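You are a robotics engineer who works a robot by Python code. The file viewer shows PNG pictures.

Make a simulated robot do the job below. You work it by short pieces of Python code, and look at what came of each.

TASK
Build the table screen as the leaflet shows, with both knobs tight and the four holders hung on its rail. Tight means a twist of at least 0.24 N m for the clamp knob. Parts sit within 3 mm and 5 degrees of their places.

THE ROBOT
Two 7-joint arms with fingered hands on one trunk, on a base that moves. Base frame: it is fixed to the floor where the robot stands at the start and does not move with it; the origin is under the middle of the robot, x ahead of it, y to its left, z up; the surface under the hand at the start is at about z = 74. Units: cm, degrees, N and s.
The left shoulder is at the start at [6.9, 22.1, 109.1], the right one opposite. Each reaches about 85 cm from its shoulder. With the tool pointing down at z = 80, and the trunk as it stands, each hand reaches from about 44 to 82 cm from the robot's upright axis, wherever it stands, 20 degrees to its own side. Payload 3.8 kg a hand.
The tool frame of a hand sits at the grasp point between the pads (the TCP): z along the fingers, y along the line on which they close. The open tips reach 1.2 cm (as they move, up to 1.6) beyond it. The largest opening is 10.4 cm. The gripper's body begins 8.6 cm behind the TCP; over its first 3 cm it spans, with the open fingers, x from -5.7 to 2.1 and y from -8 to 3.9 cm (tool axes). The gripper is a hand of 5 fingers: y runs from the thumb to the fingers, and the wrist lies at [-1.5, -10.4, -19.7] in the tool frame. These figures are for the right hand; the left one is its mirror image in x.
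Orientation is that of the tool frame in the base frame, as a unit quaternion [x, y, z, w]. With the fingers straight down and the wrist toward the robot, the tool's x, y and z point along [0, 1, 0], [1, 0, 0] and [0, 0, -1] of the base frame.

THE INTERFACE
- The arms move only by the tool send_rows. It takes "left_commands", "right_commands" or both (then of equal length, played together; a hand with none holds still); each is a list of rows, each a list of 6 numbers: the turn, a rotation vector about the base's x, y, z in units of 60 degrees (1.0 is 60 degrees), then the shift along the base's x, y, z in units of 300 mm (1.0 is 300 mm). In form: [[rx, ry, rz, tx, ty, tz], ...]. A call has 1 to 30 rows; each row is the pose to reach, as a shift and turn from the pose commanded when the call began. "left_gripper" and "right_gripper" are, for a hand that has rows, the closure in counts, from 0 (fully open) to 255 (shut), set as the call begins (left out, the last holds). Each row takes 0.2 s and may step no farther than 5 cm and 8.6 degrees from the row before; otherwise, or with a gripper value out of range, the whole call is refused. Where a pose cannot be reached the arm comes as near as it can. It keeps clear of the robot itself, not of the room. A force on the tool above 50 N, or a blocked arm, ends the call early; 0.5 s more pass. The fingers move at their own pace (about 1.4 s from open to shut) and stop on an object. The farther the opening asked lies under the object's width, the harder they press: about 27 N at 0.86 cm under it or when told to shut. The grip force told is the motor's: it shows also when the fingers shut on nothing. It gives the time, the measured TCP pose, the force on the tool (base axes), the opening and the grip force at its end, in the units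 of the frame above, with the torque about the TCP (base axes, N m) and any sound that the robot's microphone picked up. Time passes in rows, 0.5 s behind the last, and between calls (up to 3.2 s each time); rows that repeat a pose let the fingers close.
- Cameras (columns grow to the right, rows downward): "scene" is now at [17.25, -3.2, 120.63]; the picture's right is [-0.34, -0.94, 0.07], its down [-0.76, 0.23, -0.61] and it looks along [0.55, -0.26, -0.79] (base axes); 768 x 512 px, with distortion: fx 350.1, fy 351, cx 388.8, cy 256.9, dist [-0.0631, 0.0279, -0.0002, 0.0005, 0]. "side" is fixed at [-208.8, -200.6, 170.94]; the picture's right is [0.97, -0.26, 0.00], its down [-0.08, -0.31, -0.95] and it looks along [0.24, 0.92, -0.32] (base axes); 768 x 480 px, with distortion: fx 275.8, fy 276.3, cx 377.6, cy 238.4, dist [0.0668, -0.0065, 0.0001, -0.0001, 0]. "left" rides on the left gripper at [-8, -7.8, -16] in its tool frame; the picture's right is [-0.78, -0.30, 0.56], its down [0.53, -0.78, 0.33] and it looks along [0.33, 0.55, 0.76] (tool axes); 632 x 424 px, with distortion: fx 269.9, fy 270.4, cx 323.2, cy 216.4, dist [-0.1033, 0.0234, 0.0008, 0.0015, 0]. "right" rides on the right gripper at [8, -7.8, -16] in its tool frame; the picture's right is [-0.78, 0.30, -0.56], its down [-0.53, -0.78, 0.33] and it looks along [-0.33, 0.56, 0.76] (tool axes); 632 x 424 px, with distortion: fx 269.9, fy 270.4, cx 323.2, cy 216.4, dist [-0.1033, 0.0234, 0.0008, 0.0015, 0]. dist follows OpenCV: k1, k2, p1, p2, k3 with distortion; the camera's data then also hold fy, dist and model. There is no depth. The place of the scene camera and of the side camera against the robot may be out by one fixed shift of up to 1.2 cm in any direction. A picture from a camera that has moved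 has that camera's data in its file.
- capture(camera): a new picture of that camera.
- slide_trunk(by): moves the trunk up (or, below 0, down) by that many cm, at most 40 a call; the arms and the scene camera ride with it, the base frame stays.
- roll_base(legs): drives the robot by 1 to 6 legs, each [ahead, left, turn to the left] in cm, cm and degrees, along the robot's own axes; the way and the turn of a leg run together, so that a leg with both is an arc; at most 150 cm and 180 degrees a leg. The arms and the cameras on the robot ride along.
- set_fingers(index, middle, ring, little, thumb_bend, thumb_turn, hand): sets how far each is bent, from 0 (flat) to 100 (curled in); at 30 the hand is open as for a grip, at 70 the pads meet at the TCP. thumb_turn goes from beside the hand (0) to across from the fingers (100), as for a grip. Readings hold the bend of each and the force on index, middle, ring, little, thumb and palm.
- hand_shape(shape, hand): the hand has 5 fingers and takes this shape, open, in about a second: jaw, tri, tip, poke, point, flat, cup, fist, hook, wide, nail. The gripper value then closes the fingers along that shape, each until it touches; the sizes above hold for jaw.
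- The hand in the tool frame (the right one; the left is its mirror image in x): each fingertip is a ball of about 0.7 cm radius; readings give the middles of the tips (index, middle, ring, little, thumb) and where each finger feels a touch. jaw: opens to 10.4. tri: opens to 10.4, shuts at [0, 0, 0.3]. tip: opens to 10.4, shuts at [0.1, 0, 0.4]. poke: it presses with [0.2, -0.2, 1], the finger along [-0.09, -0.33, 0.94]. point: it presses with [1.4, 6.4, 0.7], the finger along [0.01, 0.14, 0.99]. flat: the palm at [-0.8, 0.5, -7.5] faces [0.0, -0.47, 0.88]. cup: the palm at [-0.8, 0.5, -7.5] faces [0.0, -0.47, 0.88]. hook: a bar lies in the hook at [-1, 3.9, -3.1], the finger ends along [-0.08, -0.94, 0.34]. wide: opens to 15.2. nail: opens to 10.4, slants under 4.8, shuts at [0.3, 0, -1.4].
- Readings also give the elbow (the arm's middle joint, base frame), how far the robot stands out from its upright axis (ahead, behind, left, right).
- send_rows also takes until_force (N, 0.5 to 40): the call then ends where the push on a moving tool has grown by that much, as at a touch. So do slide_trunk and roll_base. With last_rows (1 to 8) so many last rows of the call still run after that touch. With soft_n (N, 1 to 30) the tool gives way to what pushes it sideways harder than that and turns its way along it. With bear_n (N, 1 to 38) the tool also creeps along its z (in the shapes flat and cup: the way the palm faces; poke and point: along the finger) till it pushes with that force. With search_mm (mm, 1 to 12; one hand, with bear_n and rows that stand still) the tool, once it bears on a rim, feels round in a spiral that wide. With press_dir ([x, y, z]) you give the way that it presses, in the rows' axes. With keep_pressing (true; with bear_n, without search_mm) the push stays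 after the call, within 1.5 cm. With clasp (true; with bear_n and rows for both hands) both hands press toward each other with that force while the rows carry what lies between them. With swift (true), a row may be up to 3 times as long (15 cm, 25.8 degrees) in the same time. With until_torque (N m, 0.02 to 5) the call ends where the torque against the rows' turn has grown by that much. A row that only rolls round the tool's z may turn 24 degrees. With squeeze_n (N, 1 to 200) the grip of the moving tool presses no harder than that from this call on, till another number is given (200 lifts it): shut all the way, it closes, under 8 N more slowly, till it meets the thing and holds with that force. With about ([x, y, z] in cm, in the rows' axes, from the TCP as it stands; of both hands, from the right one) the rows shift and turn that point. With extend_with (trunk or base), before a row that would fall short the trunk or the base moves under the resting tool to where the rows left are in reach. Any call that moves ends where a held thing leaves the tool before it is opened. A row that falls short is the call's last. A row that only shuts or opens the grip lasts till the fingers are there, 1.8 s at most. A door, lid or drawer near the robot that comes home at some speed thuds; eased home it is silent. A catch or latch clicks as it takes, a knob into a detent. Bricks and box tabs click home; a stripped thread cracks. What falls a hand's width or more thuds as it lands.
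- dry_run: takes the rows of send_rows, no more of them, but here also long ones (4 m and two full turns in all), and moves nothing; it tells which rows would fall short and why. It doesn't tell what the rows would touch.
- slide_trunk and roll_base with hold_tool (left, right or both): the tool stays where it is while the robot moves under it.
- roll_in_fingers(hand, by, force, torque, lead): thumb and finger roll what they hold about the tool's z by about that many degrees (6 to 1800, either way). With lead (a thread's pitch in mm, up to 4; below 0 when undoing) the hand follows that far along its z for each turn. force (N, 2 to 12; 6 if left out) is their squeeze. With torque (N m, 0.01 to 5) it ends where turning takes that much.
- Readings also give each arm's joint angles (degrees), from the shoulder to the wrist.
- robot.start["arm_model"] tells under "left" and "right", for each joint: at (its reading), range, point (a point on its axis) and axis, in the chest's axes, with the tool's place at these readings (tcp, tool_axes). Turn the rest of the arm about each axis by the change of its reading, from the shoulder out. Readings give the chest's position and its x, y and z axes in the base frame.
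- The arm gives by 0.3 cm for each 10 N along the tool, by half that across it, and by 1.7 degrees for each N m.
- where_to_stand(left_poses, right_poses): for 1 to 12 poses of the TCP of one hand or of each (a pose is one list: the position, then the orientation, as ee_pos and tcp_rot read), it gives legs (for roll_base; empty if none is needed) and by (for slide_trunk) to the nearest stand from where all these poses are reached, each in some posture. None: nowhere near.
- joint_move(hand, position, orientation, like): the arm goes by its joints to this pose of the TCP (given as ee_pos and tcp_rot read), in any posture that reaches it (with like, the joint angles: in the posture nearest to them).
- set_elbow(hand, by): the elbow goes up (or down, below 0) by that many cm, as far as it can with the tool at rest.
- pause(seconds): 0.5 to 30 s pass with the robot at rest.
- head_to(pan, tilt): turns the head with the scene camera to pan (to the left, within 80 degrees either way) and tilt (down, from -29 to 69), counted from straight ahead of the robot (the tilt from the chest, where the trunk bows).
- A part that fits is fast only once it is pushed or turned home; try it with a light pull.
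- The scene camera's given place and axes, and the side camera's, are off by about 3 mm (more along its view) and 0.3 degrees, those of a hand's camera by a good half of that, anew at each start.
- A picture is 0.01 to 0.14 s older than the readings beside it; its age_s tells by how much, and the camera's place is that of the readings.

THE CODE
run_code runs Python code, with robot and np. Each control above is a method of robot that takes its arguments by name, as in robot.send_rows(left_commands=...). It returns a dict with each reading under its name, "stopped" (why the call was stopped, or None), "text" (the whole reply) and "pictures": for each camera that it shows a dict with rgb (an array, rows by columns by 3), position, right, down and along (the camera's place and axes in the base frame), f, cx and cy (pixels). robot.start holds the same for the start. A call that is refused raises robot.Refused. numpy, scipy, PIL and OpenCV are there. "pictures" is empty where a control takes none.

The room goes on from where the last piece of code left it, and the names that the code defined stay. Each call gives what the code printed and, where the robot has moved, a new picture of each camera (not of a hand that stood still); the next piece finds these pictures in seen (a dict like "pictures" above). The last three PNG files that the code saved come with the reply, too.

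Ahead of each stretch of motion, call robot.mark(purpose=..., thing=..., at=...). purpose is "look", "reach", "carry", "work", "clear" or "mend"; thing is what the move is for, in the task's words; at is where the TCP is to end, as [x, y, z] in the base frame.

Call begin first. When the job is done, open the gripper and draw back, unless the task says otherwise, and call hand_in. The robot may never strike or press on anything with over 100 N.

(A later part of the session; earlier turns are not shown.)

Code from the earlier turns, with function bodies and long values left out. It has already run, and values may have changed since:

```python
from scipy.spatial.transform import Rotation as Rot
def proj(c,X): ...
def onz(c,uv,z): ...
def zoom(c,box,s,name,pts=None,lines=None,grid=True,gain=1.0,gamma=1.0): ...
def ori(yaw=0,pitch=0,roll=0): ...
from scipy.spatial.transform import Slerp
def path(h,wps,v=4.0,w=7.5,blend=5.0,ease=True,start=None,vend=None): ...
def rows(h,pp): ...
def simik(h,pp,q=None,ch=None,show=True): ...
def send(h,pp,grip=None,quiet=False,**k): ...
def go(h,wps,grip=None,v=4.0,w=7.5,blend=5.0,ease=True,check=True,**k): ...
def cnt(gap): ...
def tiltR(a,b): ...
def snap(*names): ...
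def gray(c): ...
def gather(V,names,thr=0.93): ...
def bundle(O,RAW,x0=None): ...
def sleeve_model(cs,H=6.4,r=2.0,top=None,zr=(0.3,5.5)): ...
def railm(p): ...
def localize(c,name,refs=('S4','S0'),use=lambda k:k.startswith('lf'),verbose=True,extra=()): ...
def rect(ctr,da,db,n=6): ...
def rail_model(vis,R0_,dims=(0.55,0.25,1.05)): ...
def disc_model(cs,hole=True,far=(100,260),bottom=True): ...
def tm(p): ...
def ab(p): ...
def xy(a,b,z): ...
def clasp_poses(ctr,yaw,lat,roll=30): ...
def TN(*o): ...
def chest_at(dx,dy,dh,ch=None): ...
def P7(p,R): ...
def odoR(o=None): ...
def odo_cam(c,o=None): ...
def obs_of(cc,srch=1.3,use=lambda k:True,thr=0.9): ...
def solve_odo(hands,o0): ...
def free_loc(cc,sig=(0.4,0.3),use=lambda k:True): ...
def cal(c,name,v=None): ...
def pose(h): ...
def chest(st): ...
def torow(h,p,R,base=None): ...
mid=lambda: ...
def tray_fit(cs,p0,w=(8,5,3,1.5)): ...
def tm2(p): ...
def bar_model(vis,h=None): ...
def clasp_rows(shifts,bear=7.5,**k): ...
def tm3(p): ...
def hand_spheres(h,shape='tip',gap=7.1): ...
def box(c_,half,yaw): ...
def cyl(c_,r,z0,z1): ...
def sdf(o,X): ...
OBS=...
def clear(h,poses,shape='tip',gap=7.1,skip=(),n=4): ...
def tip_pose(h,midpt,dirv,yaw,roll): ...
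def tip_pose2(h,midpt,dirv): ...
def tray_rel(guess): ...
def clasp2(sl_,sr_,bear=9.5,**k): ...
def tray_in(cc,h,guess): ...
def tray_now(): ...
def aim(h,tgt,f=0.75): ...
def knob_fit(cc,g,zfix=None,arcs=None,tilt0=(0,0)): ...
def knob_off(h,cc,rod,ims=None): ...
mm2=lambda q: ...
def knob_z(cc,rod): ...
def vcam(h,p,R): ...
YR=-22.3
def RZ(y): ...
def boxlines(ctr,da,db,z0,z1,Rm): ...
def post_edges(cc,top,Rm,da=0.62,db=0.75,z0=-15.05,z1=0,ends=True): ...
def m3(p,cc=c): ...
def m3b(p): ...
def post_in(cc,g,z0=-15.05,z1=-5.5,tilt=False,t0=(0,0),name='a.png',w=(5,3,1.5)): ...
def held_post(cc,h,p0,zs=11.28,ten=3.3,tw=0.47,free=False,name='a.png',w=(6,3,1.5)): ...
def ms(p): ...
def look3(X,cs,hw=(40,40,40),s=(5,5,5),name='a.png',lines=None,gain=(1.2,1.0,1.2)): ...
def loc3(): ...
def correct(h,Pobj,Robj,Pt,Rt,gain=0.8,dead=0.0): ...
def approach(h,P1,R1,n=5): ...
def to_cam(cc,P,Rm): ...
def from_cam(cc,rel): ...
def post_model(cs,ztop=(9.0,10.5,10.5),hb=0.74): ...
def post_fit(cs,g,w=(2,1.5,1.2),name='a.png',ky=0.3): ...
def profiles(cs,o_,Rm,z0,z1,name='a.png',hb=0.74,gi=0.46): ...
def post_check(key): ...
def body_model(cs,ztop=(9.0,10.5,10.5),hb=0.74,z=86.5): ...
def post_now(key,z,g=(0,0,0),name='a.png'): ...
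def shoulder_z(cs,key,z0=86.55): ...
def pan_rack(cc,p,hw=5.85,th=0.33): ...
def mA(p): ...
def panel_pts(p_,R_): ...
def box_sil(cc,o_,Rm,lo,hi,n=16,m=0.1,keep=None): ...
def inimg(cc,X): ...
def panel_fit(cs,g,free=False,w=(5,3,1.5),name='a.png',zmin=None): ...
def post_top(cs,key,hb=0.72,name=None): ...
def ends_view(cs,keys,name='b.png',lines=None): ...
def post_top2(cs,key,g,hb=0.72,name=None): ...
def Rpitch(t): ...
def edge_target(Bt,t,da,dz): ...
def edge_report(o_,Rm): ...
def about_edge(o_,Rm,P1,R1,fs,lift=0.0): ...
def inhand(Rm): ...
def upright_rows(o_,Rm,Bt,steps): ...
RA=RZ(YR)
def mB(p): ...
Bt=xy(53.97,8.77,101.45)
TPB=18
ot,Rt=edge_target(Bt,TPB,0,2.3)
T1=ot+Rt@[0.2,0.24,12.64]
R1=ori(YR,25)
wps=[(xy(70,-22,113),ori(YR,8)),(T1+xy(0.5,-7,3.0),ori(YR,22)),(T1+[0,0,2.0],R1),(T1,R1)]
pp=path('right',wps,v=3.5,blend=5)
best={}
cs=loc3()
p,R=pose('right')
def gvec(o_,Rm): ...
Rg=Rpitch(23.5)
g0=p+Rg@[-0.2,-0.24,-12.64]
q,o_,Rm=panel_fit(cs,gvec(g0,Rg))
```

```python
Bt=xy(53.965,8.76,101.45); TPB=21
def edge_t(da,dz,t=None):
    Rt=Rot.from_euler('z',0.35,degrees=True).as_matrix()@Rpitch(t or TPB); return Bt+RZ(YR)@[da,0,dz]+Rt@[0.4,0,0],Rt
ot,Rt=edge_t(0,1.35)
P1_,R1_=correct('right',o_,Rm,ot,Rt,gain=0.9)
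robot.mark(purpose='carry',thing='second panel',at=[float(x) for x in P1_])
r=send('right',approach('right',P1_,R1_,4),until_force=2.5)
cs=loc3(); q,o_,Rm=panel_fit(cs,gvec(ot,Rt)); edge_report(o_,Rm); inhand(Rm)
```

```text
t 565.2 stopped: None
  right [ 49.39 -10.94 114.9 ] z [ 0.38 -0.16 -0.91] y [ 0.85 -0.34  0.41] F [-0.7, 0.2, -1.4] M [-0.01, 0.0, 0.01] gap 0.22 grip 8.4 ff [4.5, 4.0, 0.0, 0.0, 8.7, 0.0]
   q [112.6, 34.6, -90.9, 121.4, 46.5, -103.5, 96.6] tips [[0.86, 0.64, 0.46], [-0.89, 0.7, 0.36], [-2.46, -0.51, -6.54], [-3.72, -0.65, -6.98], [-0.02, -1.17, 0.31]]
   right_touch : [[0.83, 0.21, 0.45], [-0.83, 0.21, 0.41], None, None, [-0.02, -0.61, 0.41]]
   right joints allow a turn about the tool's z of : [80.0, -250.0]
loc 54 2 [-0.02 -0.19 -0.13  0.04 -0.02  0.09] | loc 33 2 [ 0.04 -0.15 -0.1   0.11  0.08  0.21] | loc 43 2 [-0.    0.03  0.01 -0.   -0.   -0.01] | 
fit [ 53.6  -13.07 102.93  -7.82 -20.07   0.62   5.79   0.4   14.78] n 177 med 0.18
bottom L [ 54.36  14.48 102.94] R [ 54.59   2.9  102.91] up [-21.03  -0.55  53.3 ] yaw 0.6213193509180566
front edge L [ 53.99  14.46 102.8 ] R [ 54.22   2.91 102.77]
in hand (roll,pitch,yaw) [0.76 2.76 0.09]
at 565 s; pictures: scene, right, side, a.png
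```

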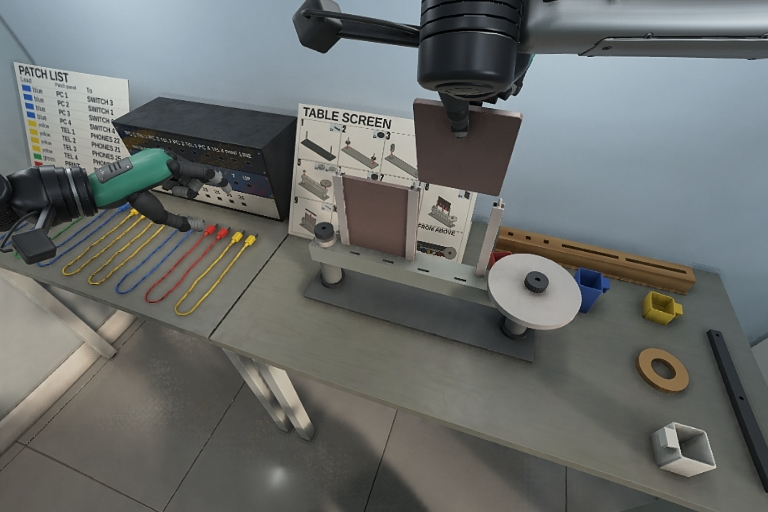

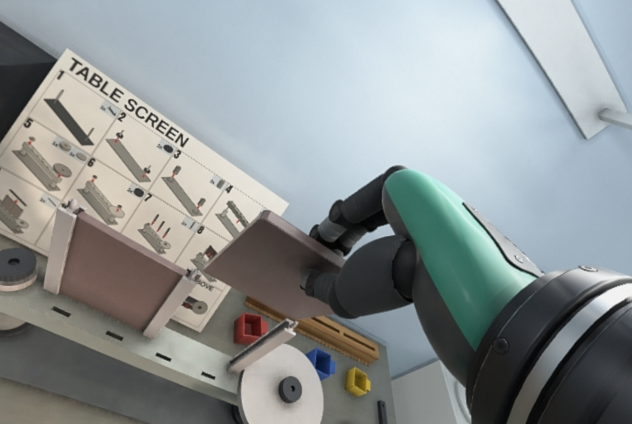

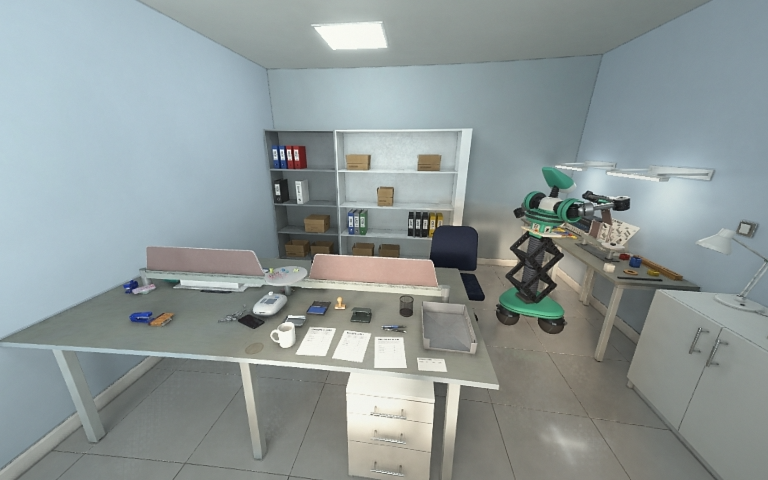

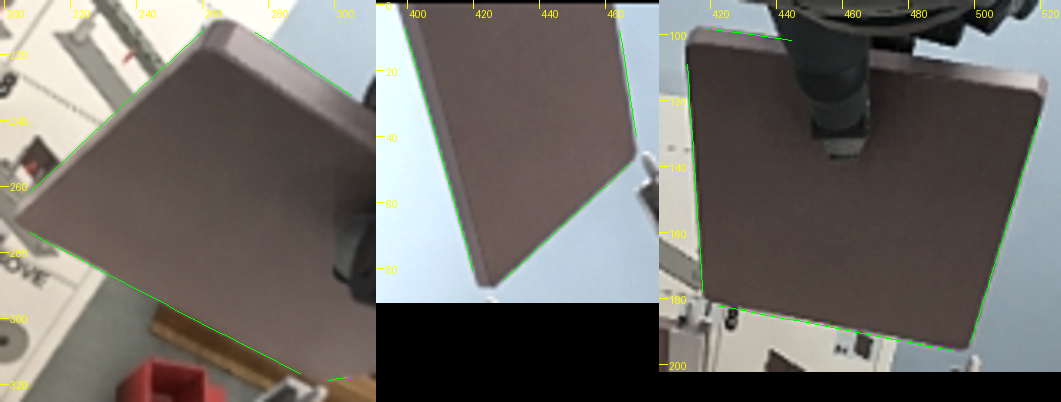

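```python
ot,Rt=edge_t(-0.03,0.15,21.4)
P1_,R1_=correct('right',o_,Rm,ot,Rt,gain=0.8)
r=send('right',approach('right',P1_,R1_,5),until_force=2.5)
cs=loc3(); q,o_,Rm=panel_fit(cs,gvec(ot,Rt)); edge_report(o_,Rm); inhand(Rm)
ends_view(cs,['sq2','sq3'])
```

```text
t 566.6 stopped: None
  right [ 49.27 -10.67 113.69] z [ 0.37 -0.16 -0.91] y [ 0.85 -0.34  0.4 ] F [-0.6, -0.2, 0.0] M [-0.04, 0.03, 0.0] gap 0.14 grip 8.0 ff [3.2, 3.5, 0.0, 0.0, 7.0, 0.1]
   q [111.4, 33.8, -91.5, 121.3, 45.8, -104.0, 97.8] tips [[0.83, 0.47, 0.27], [-0.75, 0.48, 0.28], [-2.52, -0.53, -6.57], [-3.55, -0.46, -6.99], [-0.02, -0.98, 0.28]]
   right_touch : [[0.74, 0.27, 0.28], [-0.75, 0.17, 0.3], None, None, [0.05, -0.68, 0.33]]
   right joints allow a turn about the tool's z of : [80.0, -250.0]
loc 53 2 [ 0.16 -0.28 -0.11  0.07  0.13  0.12] | loc 33 2 [ 0.08 -0.15 -0.07  0.12  0.13  0.21] | loc 44 2 [ 0.02  0.02 -0.   -0.    0.01 -0.  ] | 
fit [ 53.22 -12.74 101.68  -7.28 -18.39   0.23   5.81   0.4   14.78] n 178 med 0.15
bottom L [ 53.93  14.66 101.69] R [ 54.07   3.04 101.66] up [-19.39  -0.39  53.92] yaw 0.2256490736479289
front edge L [ 53.55  14.63 101.56] R [ 53.7    3.07 101.53]
in hand (roll,pitch,yaw) [0.92 4.08 0.  ]
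at 567 s; pictures: scene, right, side, a.png, b.png
```

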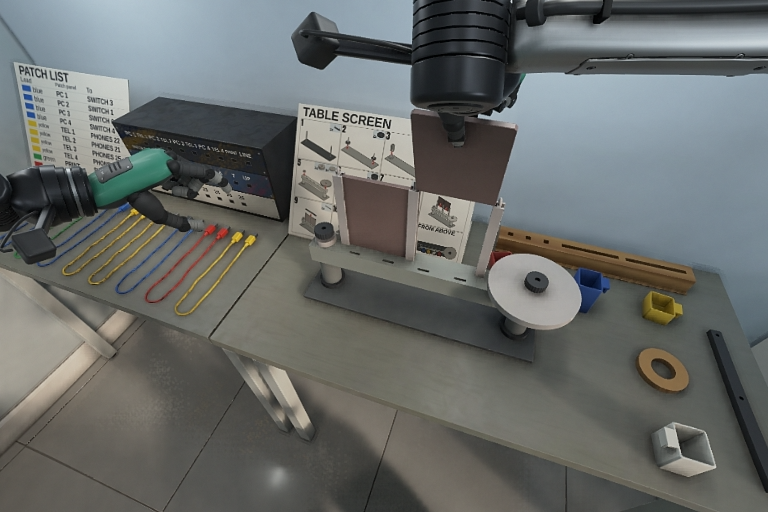

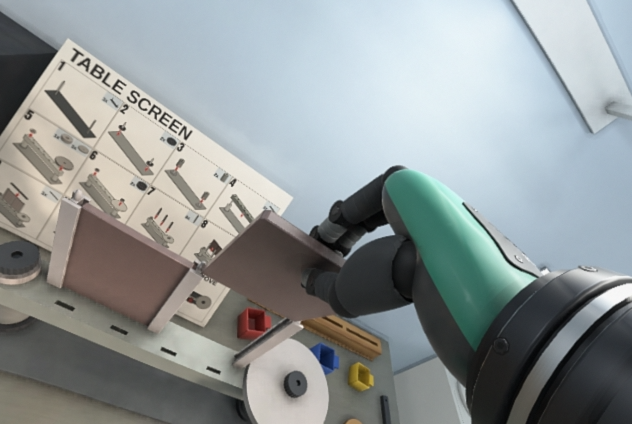

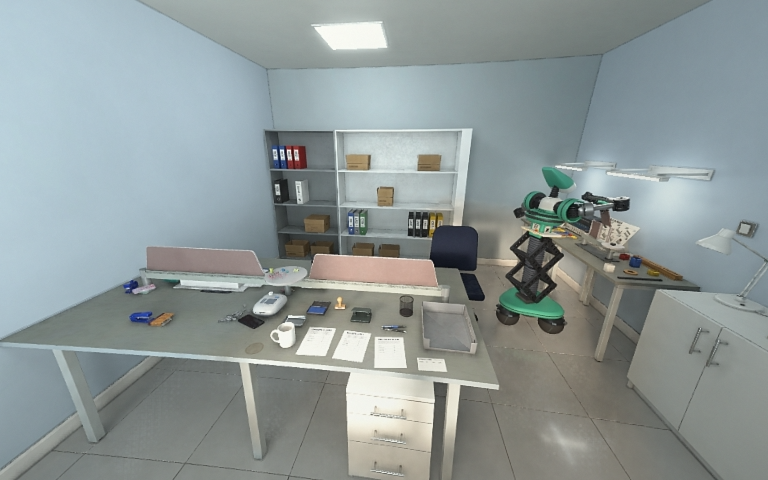

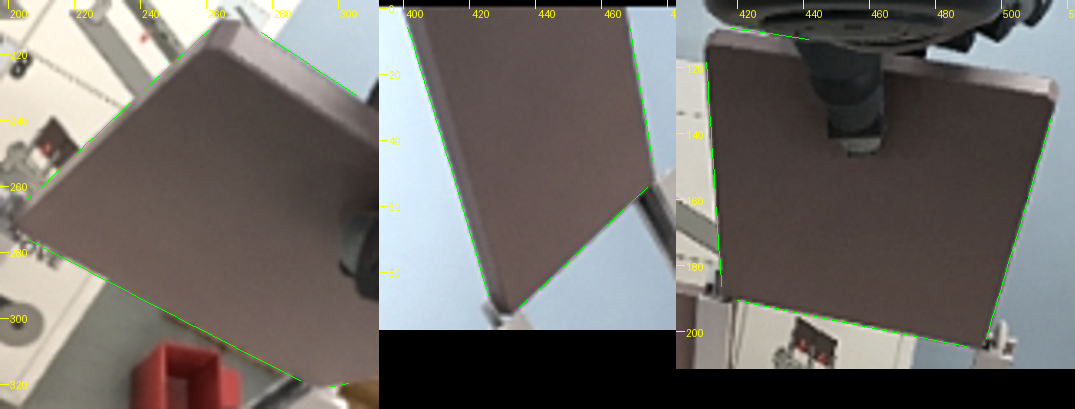

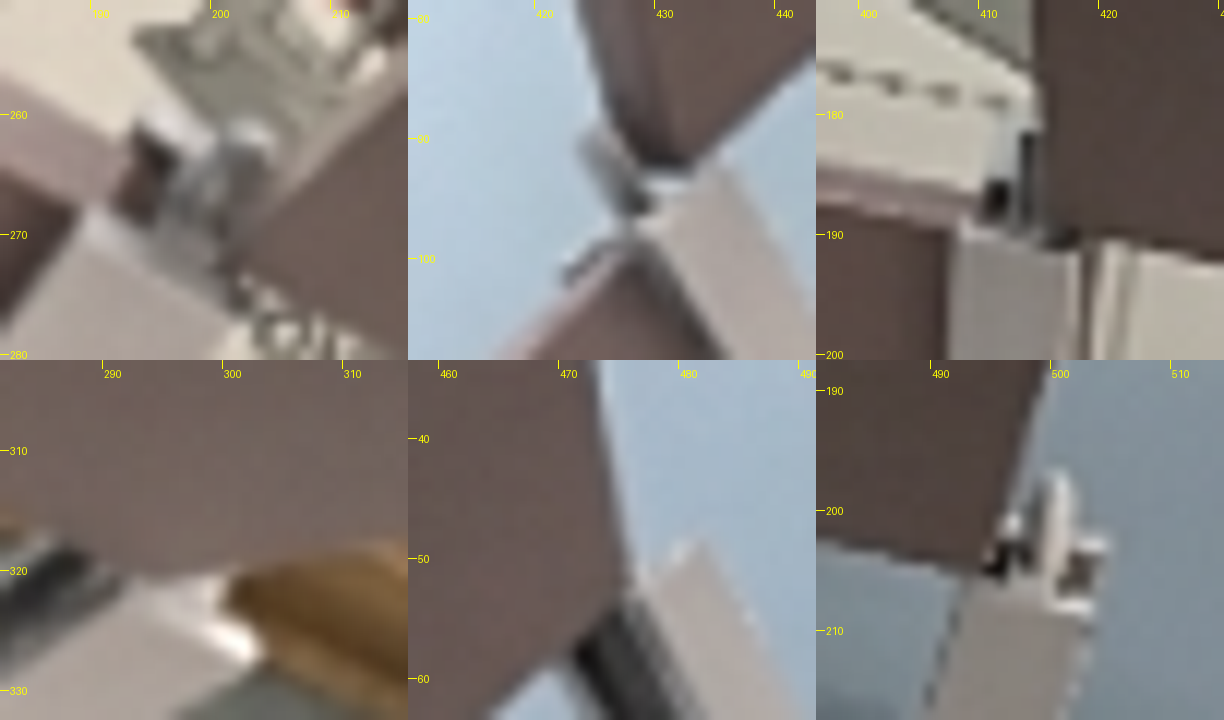

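```python
p,R=pose('right'); d=xy(0.10,-0.06,0)
robot.mark(purpose='work',thing='second panel, into the grooves of the right bay',at=[float(x) for x in p+d+[0,0,-0.4]])
r=send('right',[(p+d+[0,0,-0.05],R),(p+d+[0,0,-0.22],R),(p+d+[0,0,-0.4],R)],until_force=2.5)
cs=loc3(); q,o_,Rm=panel_fit(cs,gvec(o_+d+[0,0,-0.4],Rm)); edge_report(o_,Rm); inhand(Rm)
ends_view(cs,['sq2','sq3'])
for key,g in(('sq2',xy(53.88,15.03,101.45)),('sq3',xy(54.05,2.5,101.45))): post_top2(cs[1:],key,g)
```

```text
t 567.6 stopped: None
  right [ 49.35 -10.75 113.21] z [ 0.37 -0.16 -0.91] y [ 0.85 -0.34  0.4 ] F [-0.2, -1.3, -0.2] M [0.01, -0.02, 0.01] gap 0.14 grip 7.6 ff [3.2, 3.7, 0.1, 0.1, 7.0, 0.0]
   q [111.0, 33.9, -91.9, 121.4, 45.2, -103.8, 98.0] tips [[0.83, 0.47, 0.27], [-0.75, 0.48, 0.28], [-2.52, -0.53, -6.57], [-3.55, -0.46, -6.99], [-0.02, -0.98, 0.28]]
   right_touch : [[0.82, 0.24, 0.34], [-0.81, 0.2, 0.22], None, None, [0.1, -0.61, 0.34]]
   right joints allow a turn about the tool's z of : [80.0, -250.0]
loc 54 2 [ 0.13 -0.12 -0.1   0.04  0.03  0.04] | loc 33 2 [ 0.07 -0.15 -0.09  0.1   0.1   0.2 ] | loc 42 2 [ 0.01  0.01  0.01 -0.    0.01 -0.01] | 
fit [ 53.36 -12.83 101.23  -7.58 -18.69   0.3    5.81   0.4   14.78] n 175 med 0.14
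bottom L [ 54.08  14.64 101.23] R [ 54.24   3.02 101.23] up [-19.75  -0.24  53.79] yaw 0.2986758426921308
front edge L [ 53.71  14.6  101.09] R [ 53.86   3.04 101.09]
in hand (roll,pitch,yaw) [0.77 3.69 0.11]
sq2 top [ 53.9   15.03 101.45] base [54.02 14.95 86.5 ]
sq3 top [ 54.12   2.38 101.45] base [54.13  2.53 86.5 ]
at 568 s; pictures: scene, right, side, a.png, b.png
```

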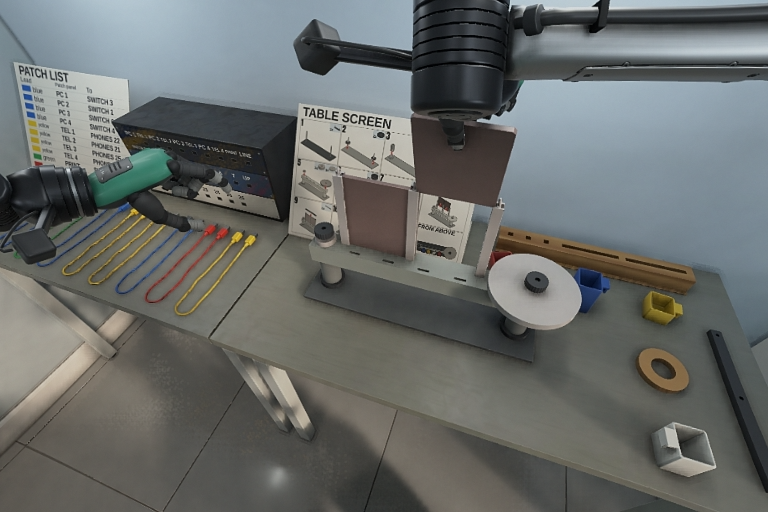

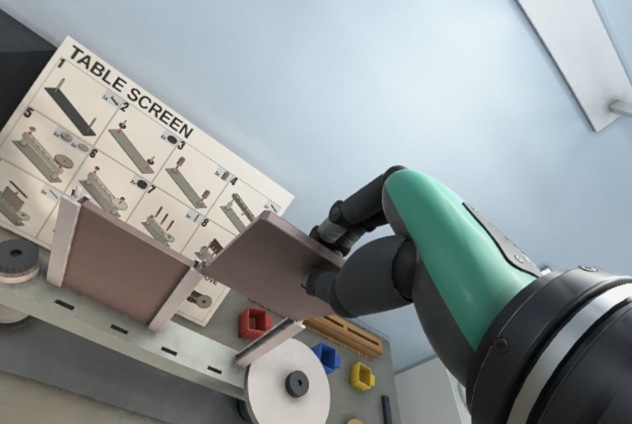

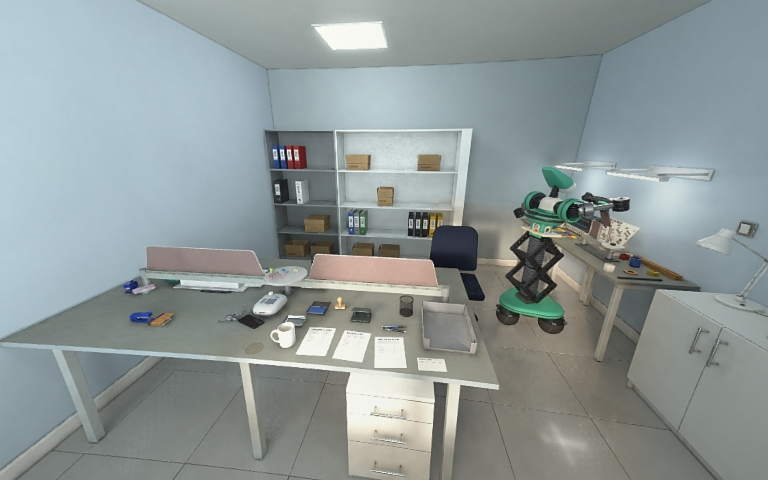

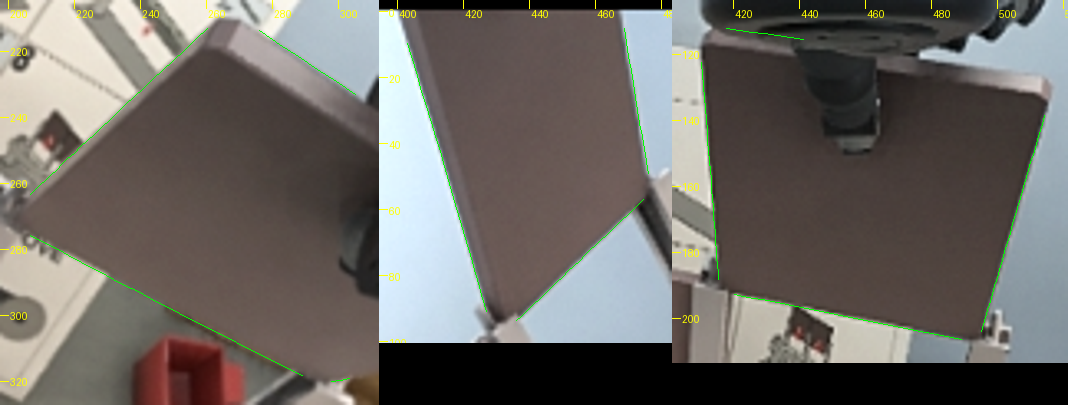

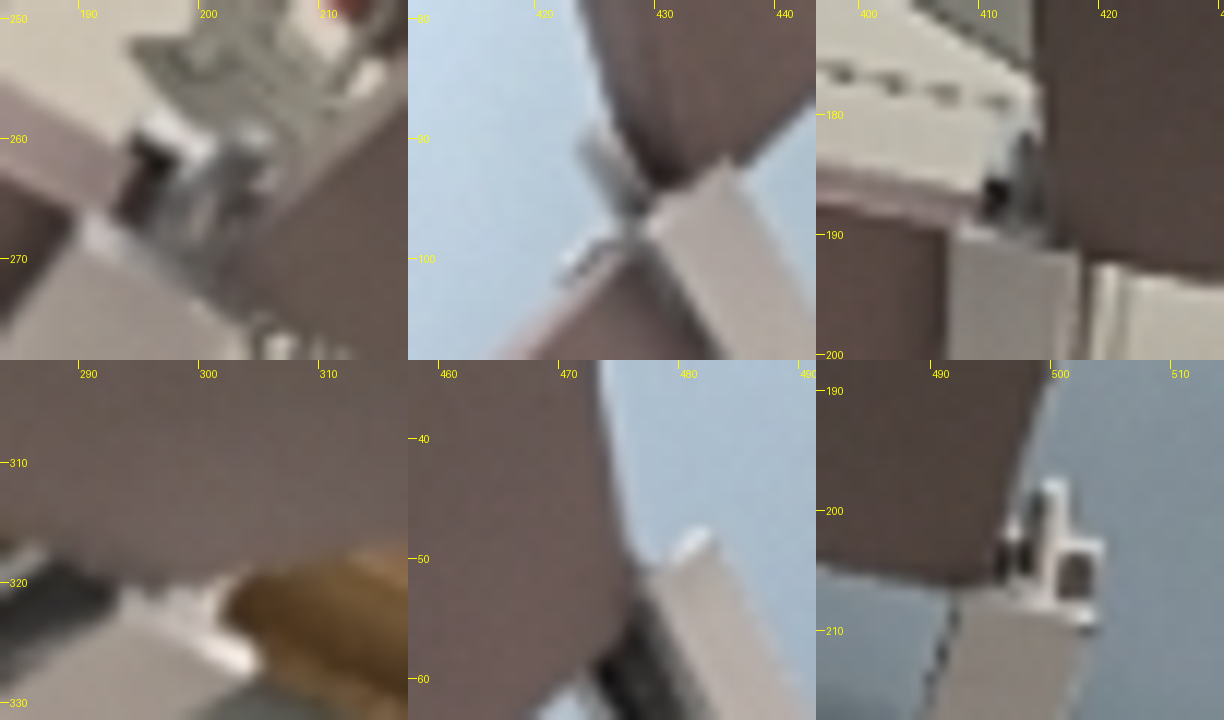

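```python
Bt2=xy(53.98,8.76,101.45)
steps=[(0.05,0.02),(0.15,0.07),(0.28,0.15),(0.42,0.26),(0.56,0.4),(0.7,0.6),(0.82,0.85),(0.92,1.2),(0.98,1.6),(1,2.0)]
pp=upright_rows(o_,Rm,Bt2,steps)
pp=[(P_+xy(-0.07*(1-f)*min(1,f/0.1),0,0),R_) for (P_,R_),(f,_) in zip(pp,steps)]
robot.mark(purpose='work',thing='second panel, into the grooves of the right bay',at=[float(x) for x in pp[-1][0]])
r=send('right',pp,until_force=2.5)
cs=loc3()
p,R=pose('right'); Rg=Rpitch(np.degrees(np.arcsin(R[2,1]))-3.7); g0=p+Rg@[-0.15,-0.3,-12.64]
q,o_,Rm=panel_fit(cs,gvec(g0,Rg),zmin=101.8 if g0[2]<100.5 and False else None); edge_report(o_,Rm); inhand(Rm)
ends_view(cs,['sq2','sq3'])
for key,g in(('sq2',xy(53.88,15.03,101.45)),('sq3',xy(54.05,2.5,101.45))): post_top2(cs[1:],key,g)
```

```text
t 570.2 stopped: None
  right [ 53.26 -12.58 112.09] z [ 0.06 -0.03 -1.  ] y [ 0.92 -0.38  0.07] F [-1.0, -0.1, -0.9] M [0.01, 0.05, -0.03] gap 0.0 grip 7.7 ff [2.8, 4.2, 0.0, 0.1, 7.0, 0.0]
   q [107.4, 34.1, -86.0, 102.7, 61.5, -95.9, 83.4] tips [[0.83, 0.64, 0.43], [-0.75, 0.48, 0.28], [-2.52, -0.53, -6.57], [-3.55, -0.46, -6.99], [-0.02, -0.98, 0.28]]
   right_touch : [[0.72, 0.18, 0.4], [-0.8, 0.17, 0.32], None, None, [-0.02, -0.58, 0.32]]
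   right joints allow a turn about the tool's z of : [100.0, -160.0]
loc 78 2 [ 0.1  -0.09  0.05  0.05  0.02  0.11] | loc 34 2 [ 0.21  0.05 -0.07  0.    0.2  -0.01] | loc 41 2 [-0.    0.07 -0.02 -0.03 -0.02 -0.01] | 
fit [ 53.25 -13.06  99.35  -0.92   0.04  -1.38   5.81   0.4   14.78] n 179 med 0.19
bottom L [54.24 14.37 99.26] R [54.05  2.76 99.43] up [-0.32  0.86 57.29] yaw -1.3811489920951556
front edge L [53.84 14.35 99.26] R [53.65  2.79 99.43]
in hand (roll,pitch,yaw) [-0.42  3.49 -0.99]
sq2 top [ 53.95  15.1  101.45] base [54.02 14.95 86.5 ]
sq3 top [ 53.94   2.27 101.45] base [54.13  2.53 86.5 ]
at 570 s; pictures: scene, right, side, a.png, b.png
```

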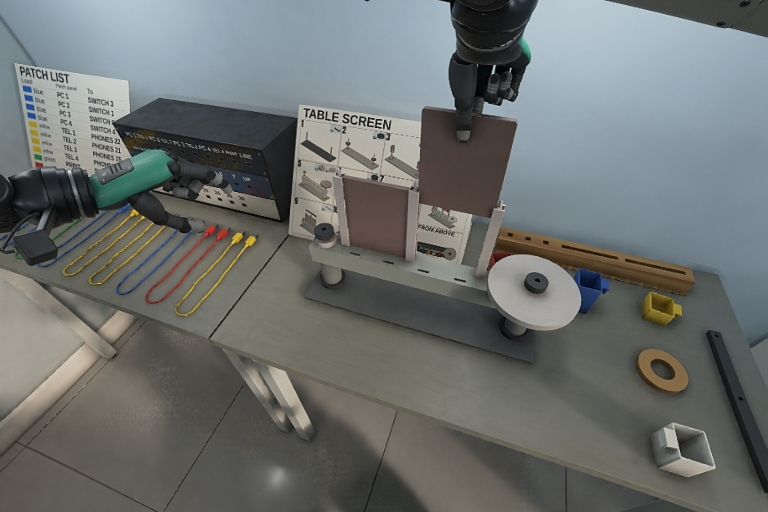

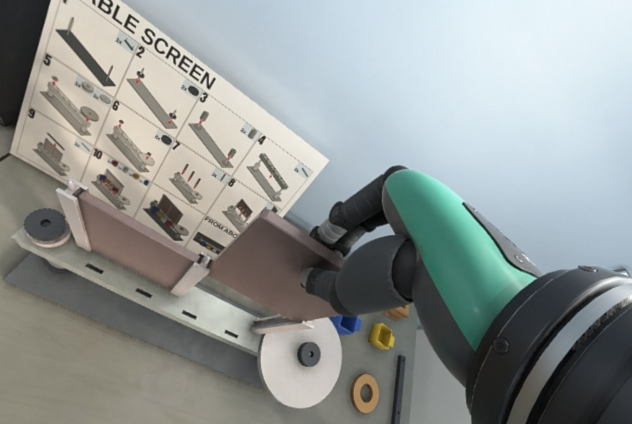

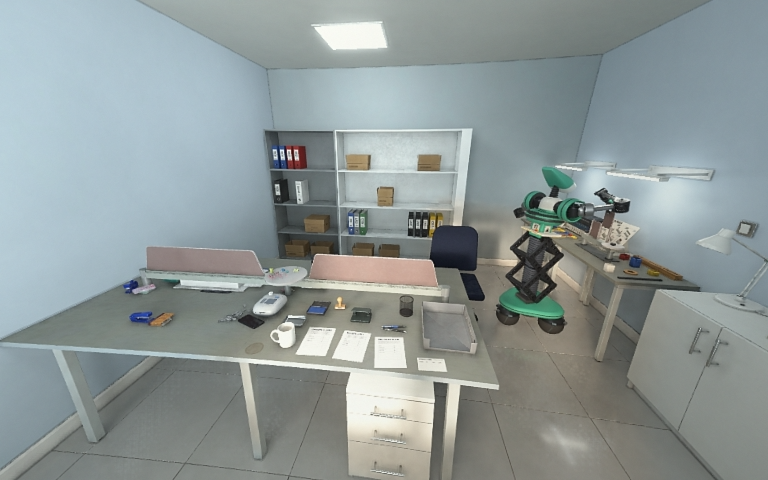

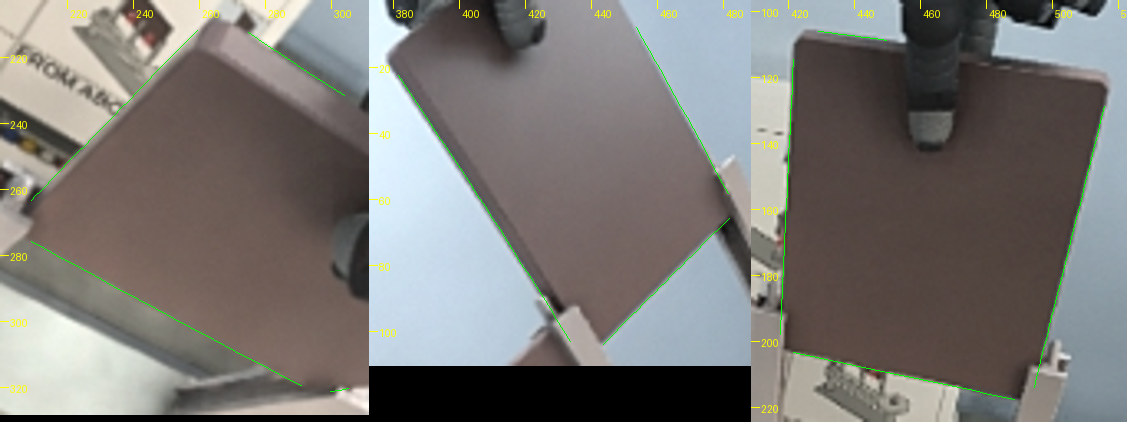

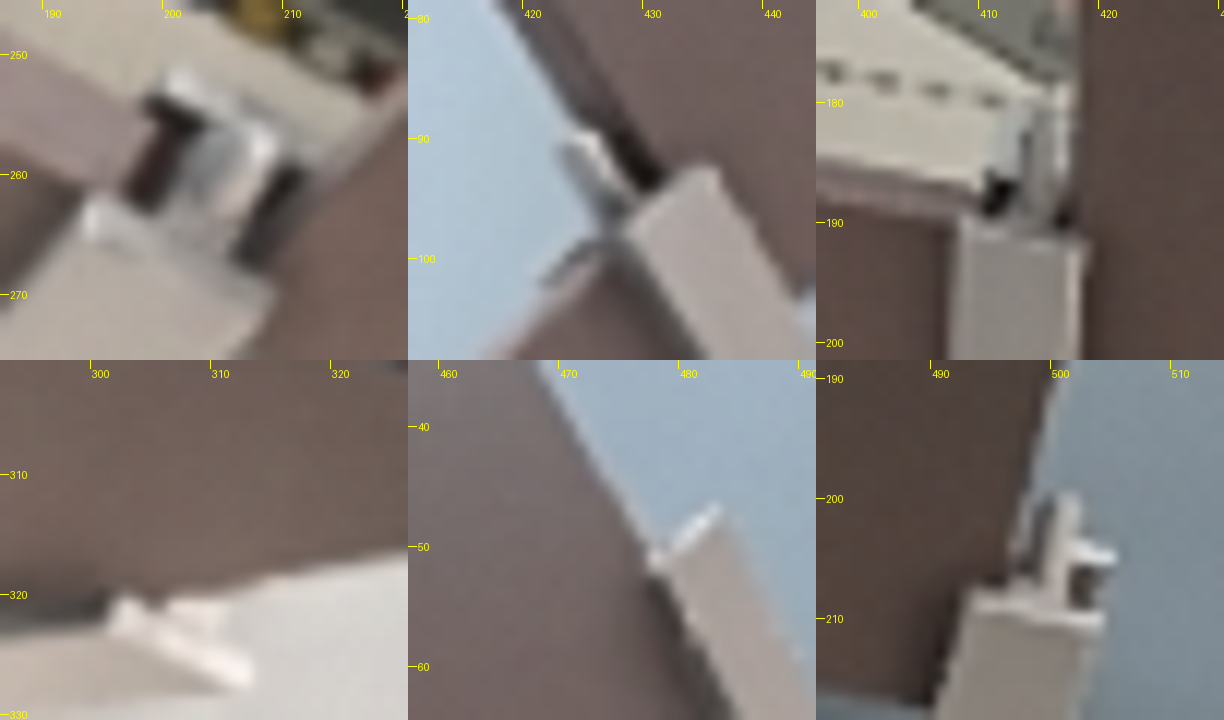

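```python
p,R=pose('right')
Pf,Rf=correct('right',o_,Rm,xy(54.05,8.74,86.5),RZ(YR+0.1),gain=1.0)
print(ab(p),ab(Pf),clear('right',[(Pf,Rf)],'tri',3.6))
sl_=Slerp([0,1],Rot.from_matrix([R,Rf]))
pp=[(p+(Pf-p)*f,sl_(min(1,f*4)).as_matrix()) for f in np.linspace(0,1,27)[1:]]
robot.mark(purpose='work',thing='second panel, slid down the grooves of the right bay',at=[float(x) for x in Pf])
r=send('right',pp,until_force=6)
cs=loc3()
cB=xy(54.03,8.75,86.5)
L=[np.array([cB+RA@[-0.4,s_*5.78,z_] for s_,z_ in[(1,0),(-1,0),(-1,14.78),(1,14.78),(1,0)]])]
look3(cB+[0,0,7],cs,hw=(80,70,60),s=(3.2,3.6,4.2),lines=L)
ends_view(cs,['sq2','sq3'],lines=L)
```

```text
[ 53.98   9.02 112.09] [53.94  9.   99.25] [('P3', (1.3, 36)), ('P2', (3.8, 3)), ('panA', (5.2, 9)), ('rail', (11.5, 40))]
t 575.8 stopped: None
  right [ 53.3  -12.53  99.23] z [ 0.06 -0.02 -1.  ] y [ 0.93 -0.36  0.06] F [-0.3, -0.8, 0.9] M [0.05, 0.01, -0.02] gap 0.0 grip 8.0 ff [3.1, 4.0, 0.0, 0.0, 7.1, 0.0]
   q [96.6, 36.4, -94.4, 107.1, 49.5, -85.9, 90.9] tips [[0.83, 0.64, 0.43], [-0.75, 0.48, 0.28], [-2.52, -0.53, -6.57], [-3.55, -0.46, -6.99], [-0.02, -0.98, 0.28]]
   right_touch : [[0.81, 0.16, 0.43], [-0.79, 0.16, 0.25], None, None, [-0.04, -0.61, 0.34]]
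   right joints allow a turn about the tool's z of : [110.0, -220.0]
loc 37 0 [-0.04 -0.03 -0.13 -0.04 -0.22  0.14] | loc 33 0 [ 0.35  0.22 -0.16 -0.11  0.21 -0.22] | loc 30 0 [ 0.01  0.03 -0.02 -0.01 -0.   -0.  ] |
at 576 s; pictures: scene, right, side, a.png, b.png
```

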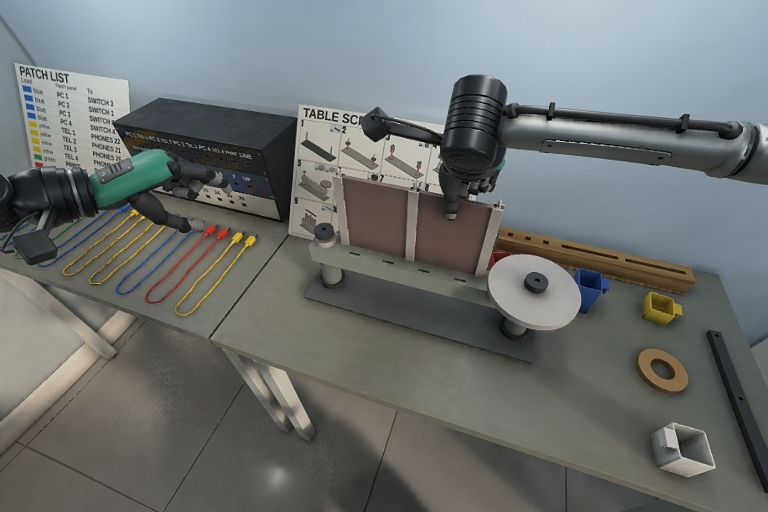

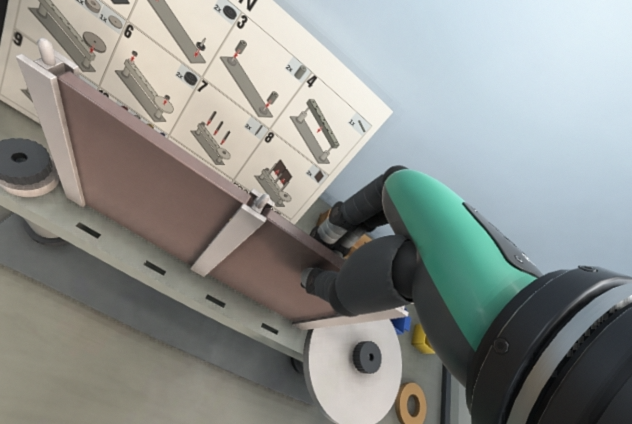

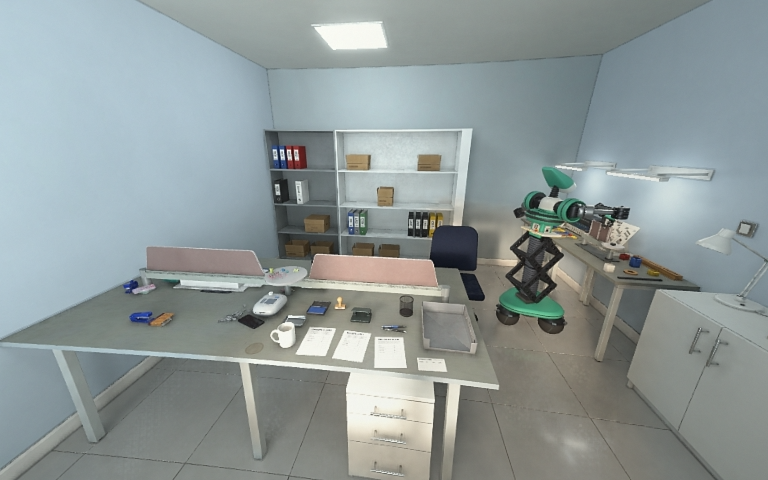

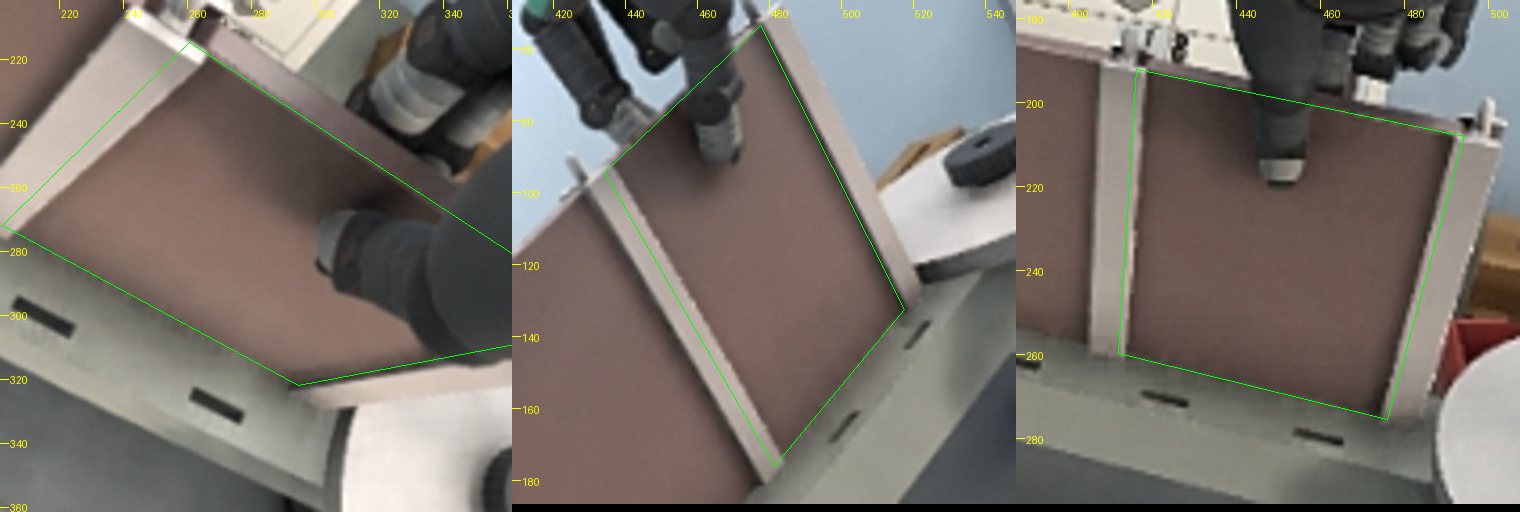

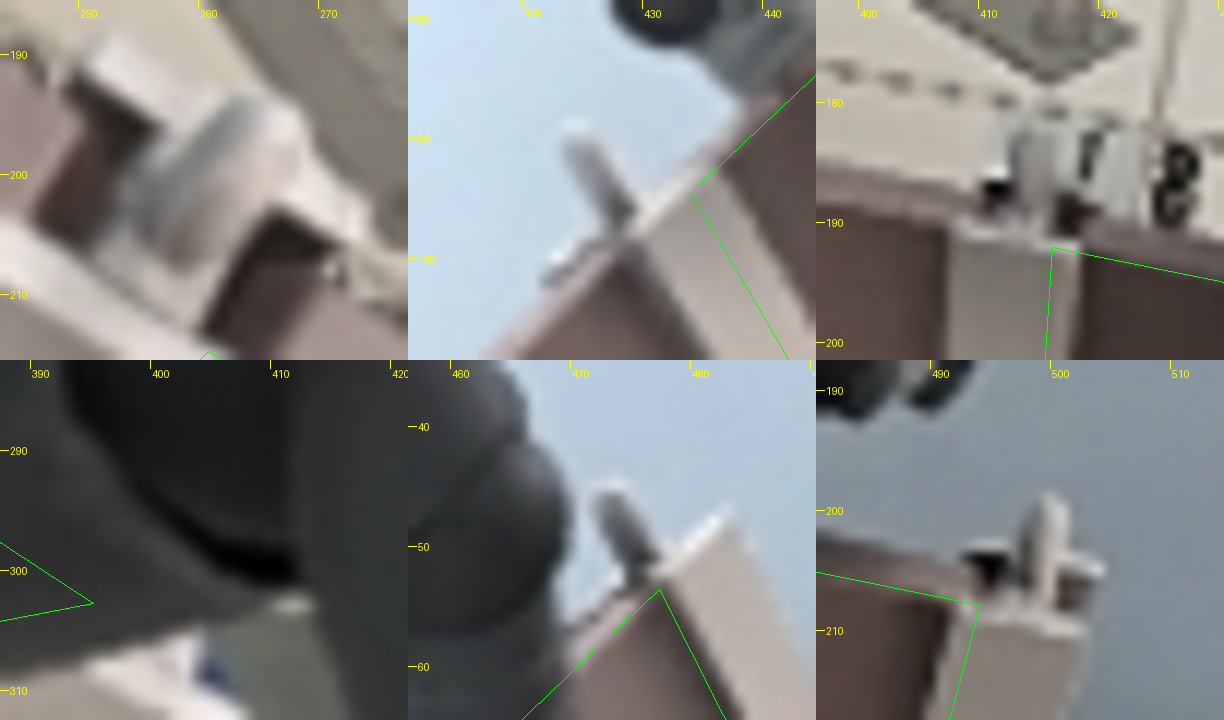

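```python
OBS['panB']=box(xy(54.03,8.75,93.9),[0.4,5.78,7.4],YR)
BC=np.array([30.6,-60.45,75.17]); p,R=pose('right')
for yw in(-111.3,):
  for pit in (0,):
    Rb=ori(yw,pit)
    wps=[(p+[0,0,7.5],R),(xy(51,-8,106),ori(-40)),(BC+[0,0,14],ori(yw+8,pit)),(BC+[0,0,4.0],Rb)]
    pp=path('right',wps,v=4.5,blend=5)
    print(len(pp),robot.dry_run(right_commands=rows('right',pp+[(BC+[0,0,0],Rb)]))['text'])
    q=simik('right',pp+[(BC,Rb)])
    print(clear('right',pp[3:],'tri',4,n=4), clear('right',[(BC,Rb)],'tri',4,n=4))
print([j['range'] for j in robot.start['arm_model']['right']['joints']] if 'joints' in robot.start['arm_model']['right'] else robot.start['arm_model']['right'])
sc=cs[2]; zoom(sc,(640,300,768,512),5,'a.png',gain=1.6,pts=proj(sc,[BC+RZ(-21.3)@[x,0,0] for x in(-12.5,0,12.5)]))
```

```text
18 every row is in reach
right fingertips at the last pose, as now bent (base frame): [[31.1, -61.4, 74.8], [29.6, -60.7, 74.9], [28.4, -59.2, 81.8], [27.4, -58.8, 82.2], [30.9, -59.6, 74.9]]
right q [  78.   78. -113.   88.   54.  -73.  136.] elbow [  8. -51. 116.] err 0.0 0.0 worst 0.0
[('P3', (2.7, 9)), ('bar', (3.3, 40)), ('panB', (4.6, 9)), ('white', (11.5, 43))] [('bar', (0.9, 40)), ('white', (10.3, 66)), ('yellow', (12.4, 70)), ('yellow_hook', (12.7, 70))]
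{'at': [56.96, 133.56, -41.44, 134.31, 110.04, -42.18, 15.54], 'range': [[-66.0, 170.0], [-23.0, 147.0], [-147.0, 147.0], [2.0, 144.0], [-164.0, 164.0], [-115.0, 115.0], [-172.0, 172.0]], 'point': [[3.97, -15.2, 0.02], [3.97, -22.1, 0.02], [-1.09, -28.45, 3.31], [-10.51, -44.61, 12.08], [0.27, -45.2, 13.64], [22.21, -41.19, 13.64], [26.35, -41.19, 10.03]], 'axis': [[0.0, -1.0, 0.0001], [-0.5451, -0.0001, -0.8384], [-0.5778, -0.7246, 0.3757], [-0.0947, 0.5167, 0.8509], [0.9837, 0.1798, 0.0003], [0.176, -0.9635, 0.2019], [0.7535, -0.0001, -0.6575]], 'slides': [False, False, False, False, False, False, False], 'tcp': [36.5, -39.69, -3.5], 'tool_axes': [[0.0001, 1.0, 0.0], [0.9785, -0.0001, 0.2061], [0.2061, 0.0, -0.9785]]}
at 576 s; pictures: scene, side, a.png
```

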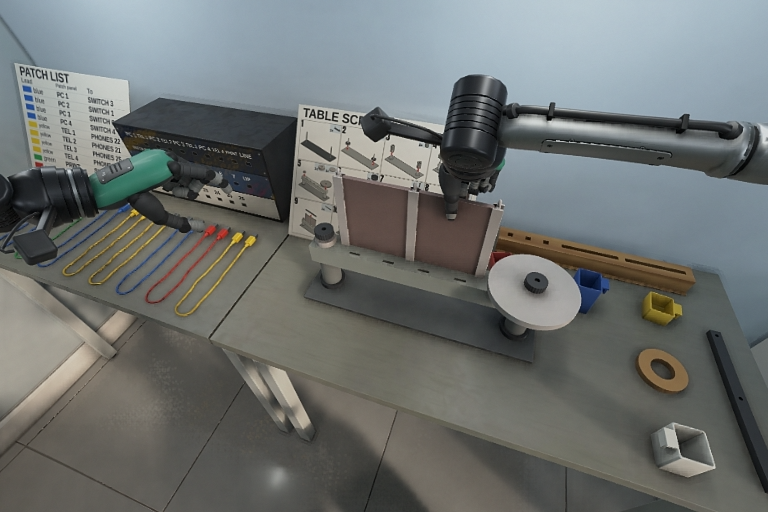

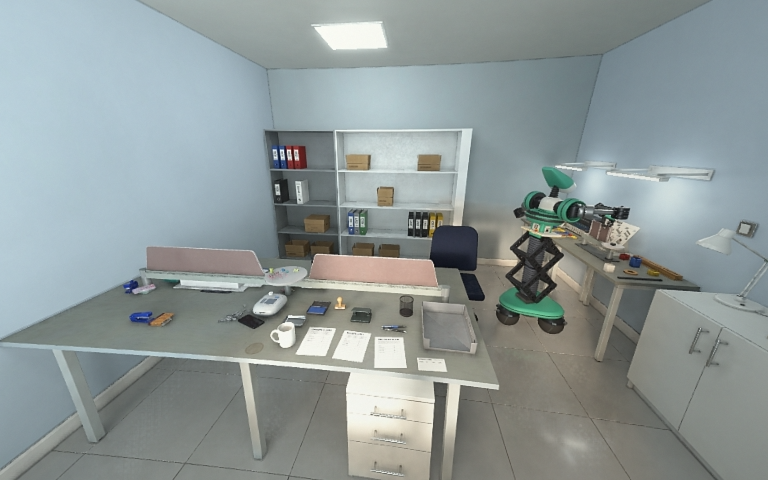

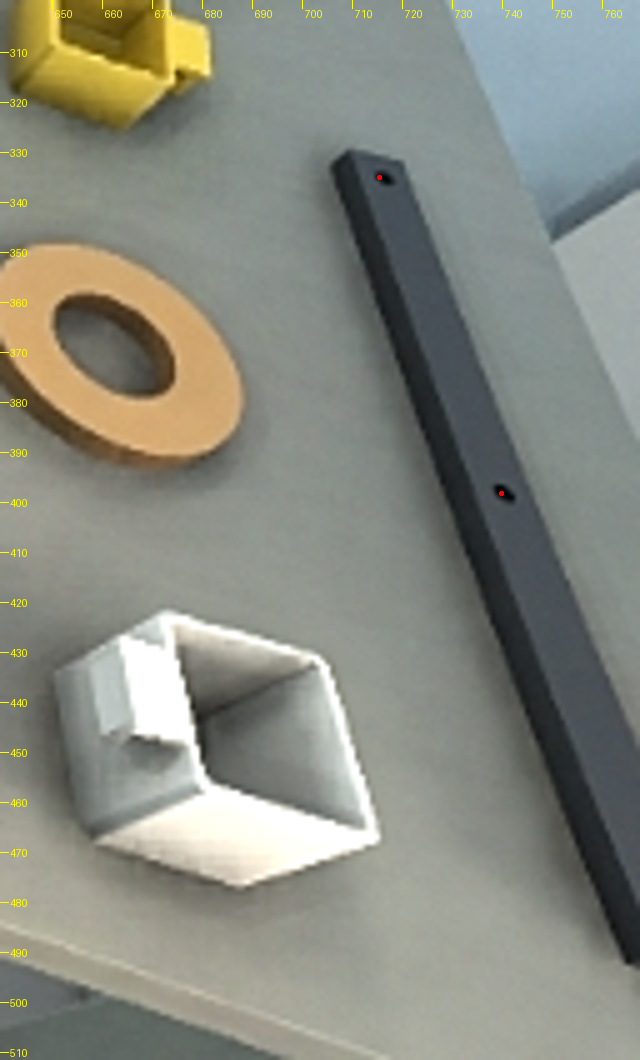

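```python
cR=onz(sc,(662.5,368.5),75.1); print('spare ring',cR, np.linalg.norm(onz(sc,(688,378),75.1)-cR))
OBS['spare']=cyl(cR,4.2,73.9,75.2)
BC=np.array([30.57,-60.55,75.17]); Rb=ori(-111.3)
print(clear('right',[(BC,Rb)],'tri',4,n=4))
robot.mark(purpose='clear',thing='second panel',at=[float(x) for x in p+[0,0,7.5]])
r=send('right',[(p,R),(p,R),(p+[0,0,0.4],R),(p+[0,0,1.6],R),(p+[0,0,3.6],R)],grip=cnt(4.0))
assert r['stopped'] is None
robot.mark(purpose='reach',thing='top bar',at=[float(x) for x in BC+[0,0,4]])
r=go('right',[(p+[0,0,8.0],R),(xy(51,-8,106),ori(-40)),(BC+[0,0,14],ori(-103)),(BC+[0,0,4.0],Rb)],v=4.5,blend=5)
```

```text
spare ring [ 36.5  -50.73  75.1 ] 3.9890931261795846
[('bar', (0.8, 40)), ('spare', (3.4, 43)), ('white', (10.3, 66)), ('yellow', (12.4, 70))]
t 578.5 stopped: None
  right [ 53.22 -12.64 102.84] z [ 0.06 -0.02 -1.  ] y [ 0.93 -0.36  0.06] F [0.7, -0.2, -0.4] M [0.01, -0.02, -0.04] gap 3.89 grip 0.0 ff [0.0, 0.1, 0.0, 0.0, 0.1, 0.1]
   q [100.3, 36.4, -92.8, 106.9, 53.5, -87.8, 89.0] tips [[0.82, 2.62, 0.43], [-0.84, 2.74, 0.41], [-2.49, -0.69, -5.68], [-3.61, -0.81, -6.22], [0.0, -2.84, 0.28]]
   right joints allow a turn about the tool's z of : [120.0, -190.0]
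t 582.7 stopped: None
  right [ 30.69 -60.49  79.2 ] z [ 0.  0. -1.] y [-0.36 -0.93 -0.  ] F [-0.7, -0.5, 0.6] M [0.02, -0.06, 0.0] gap 3.89 grip 0.0 ff [0.0, 0.0, 0.1, 0.1, 0.0, 0.0]
   q [76.8, 83.1, -106.0, 93.3, 52.9, -78.5, 132.3] tips [[0.82, 2.62, 0.43], [-0.84, 2.74, 0.41], [-2.49, -0.69, -5.68], [-3.61, -0.81, -6.22], [0.0, -2.84, 0.28]]
   right joints allow a turn about the tool's z of : [80.0, -80.0]
at 583 s; pictures: scene, right, side
```

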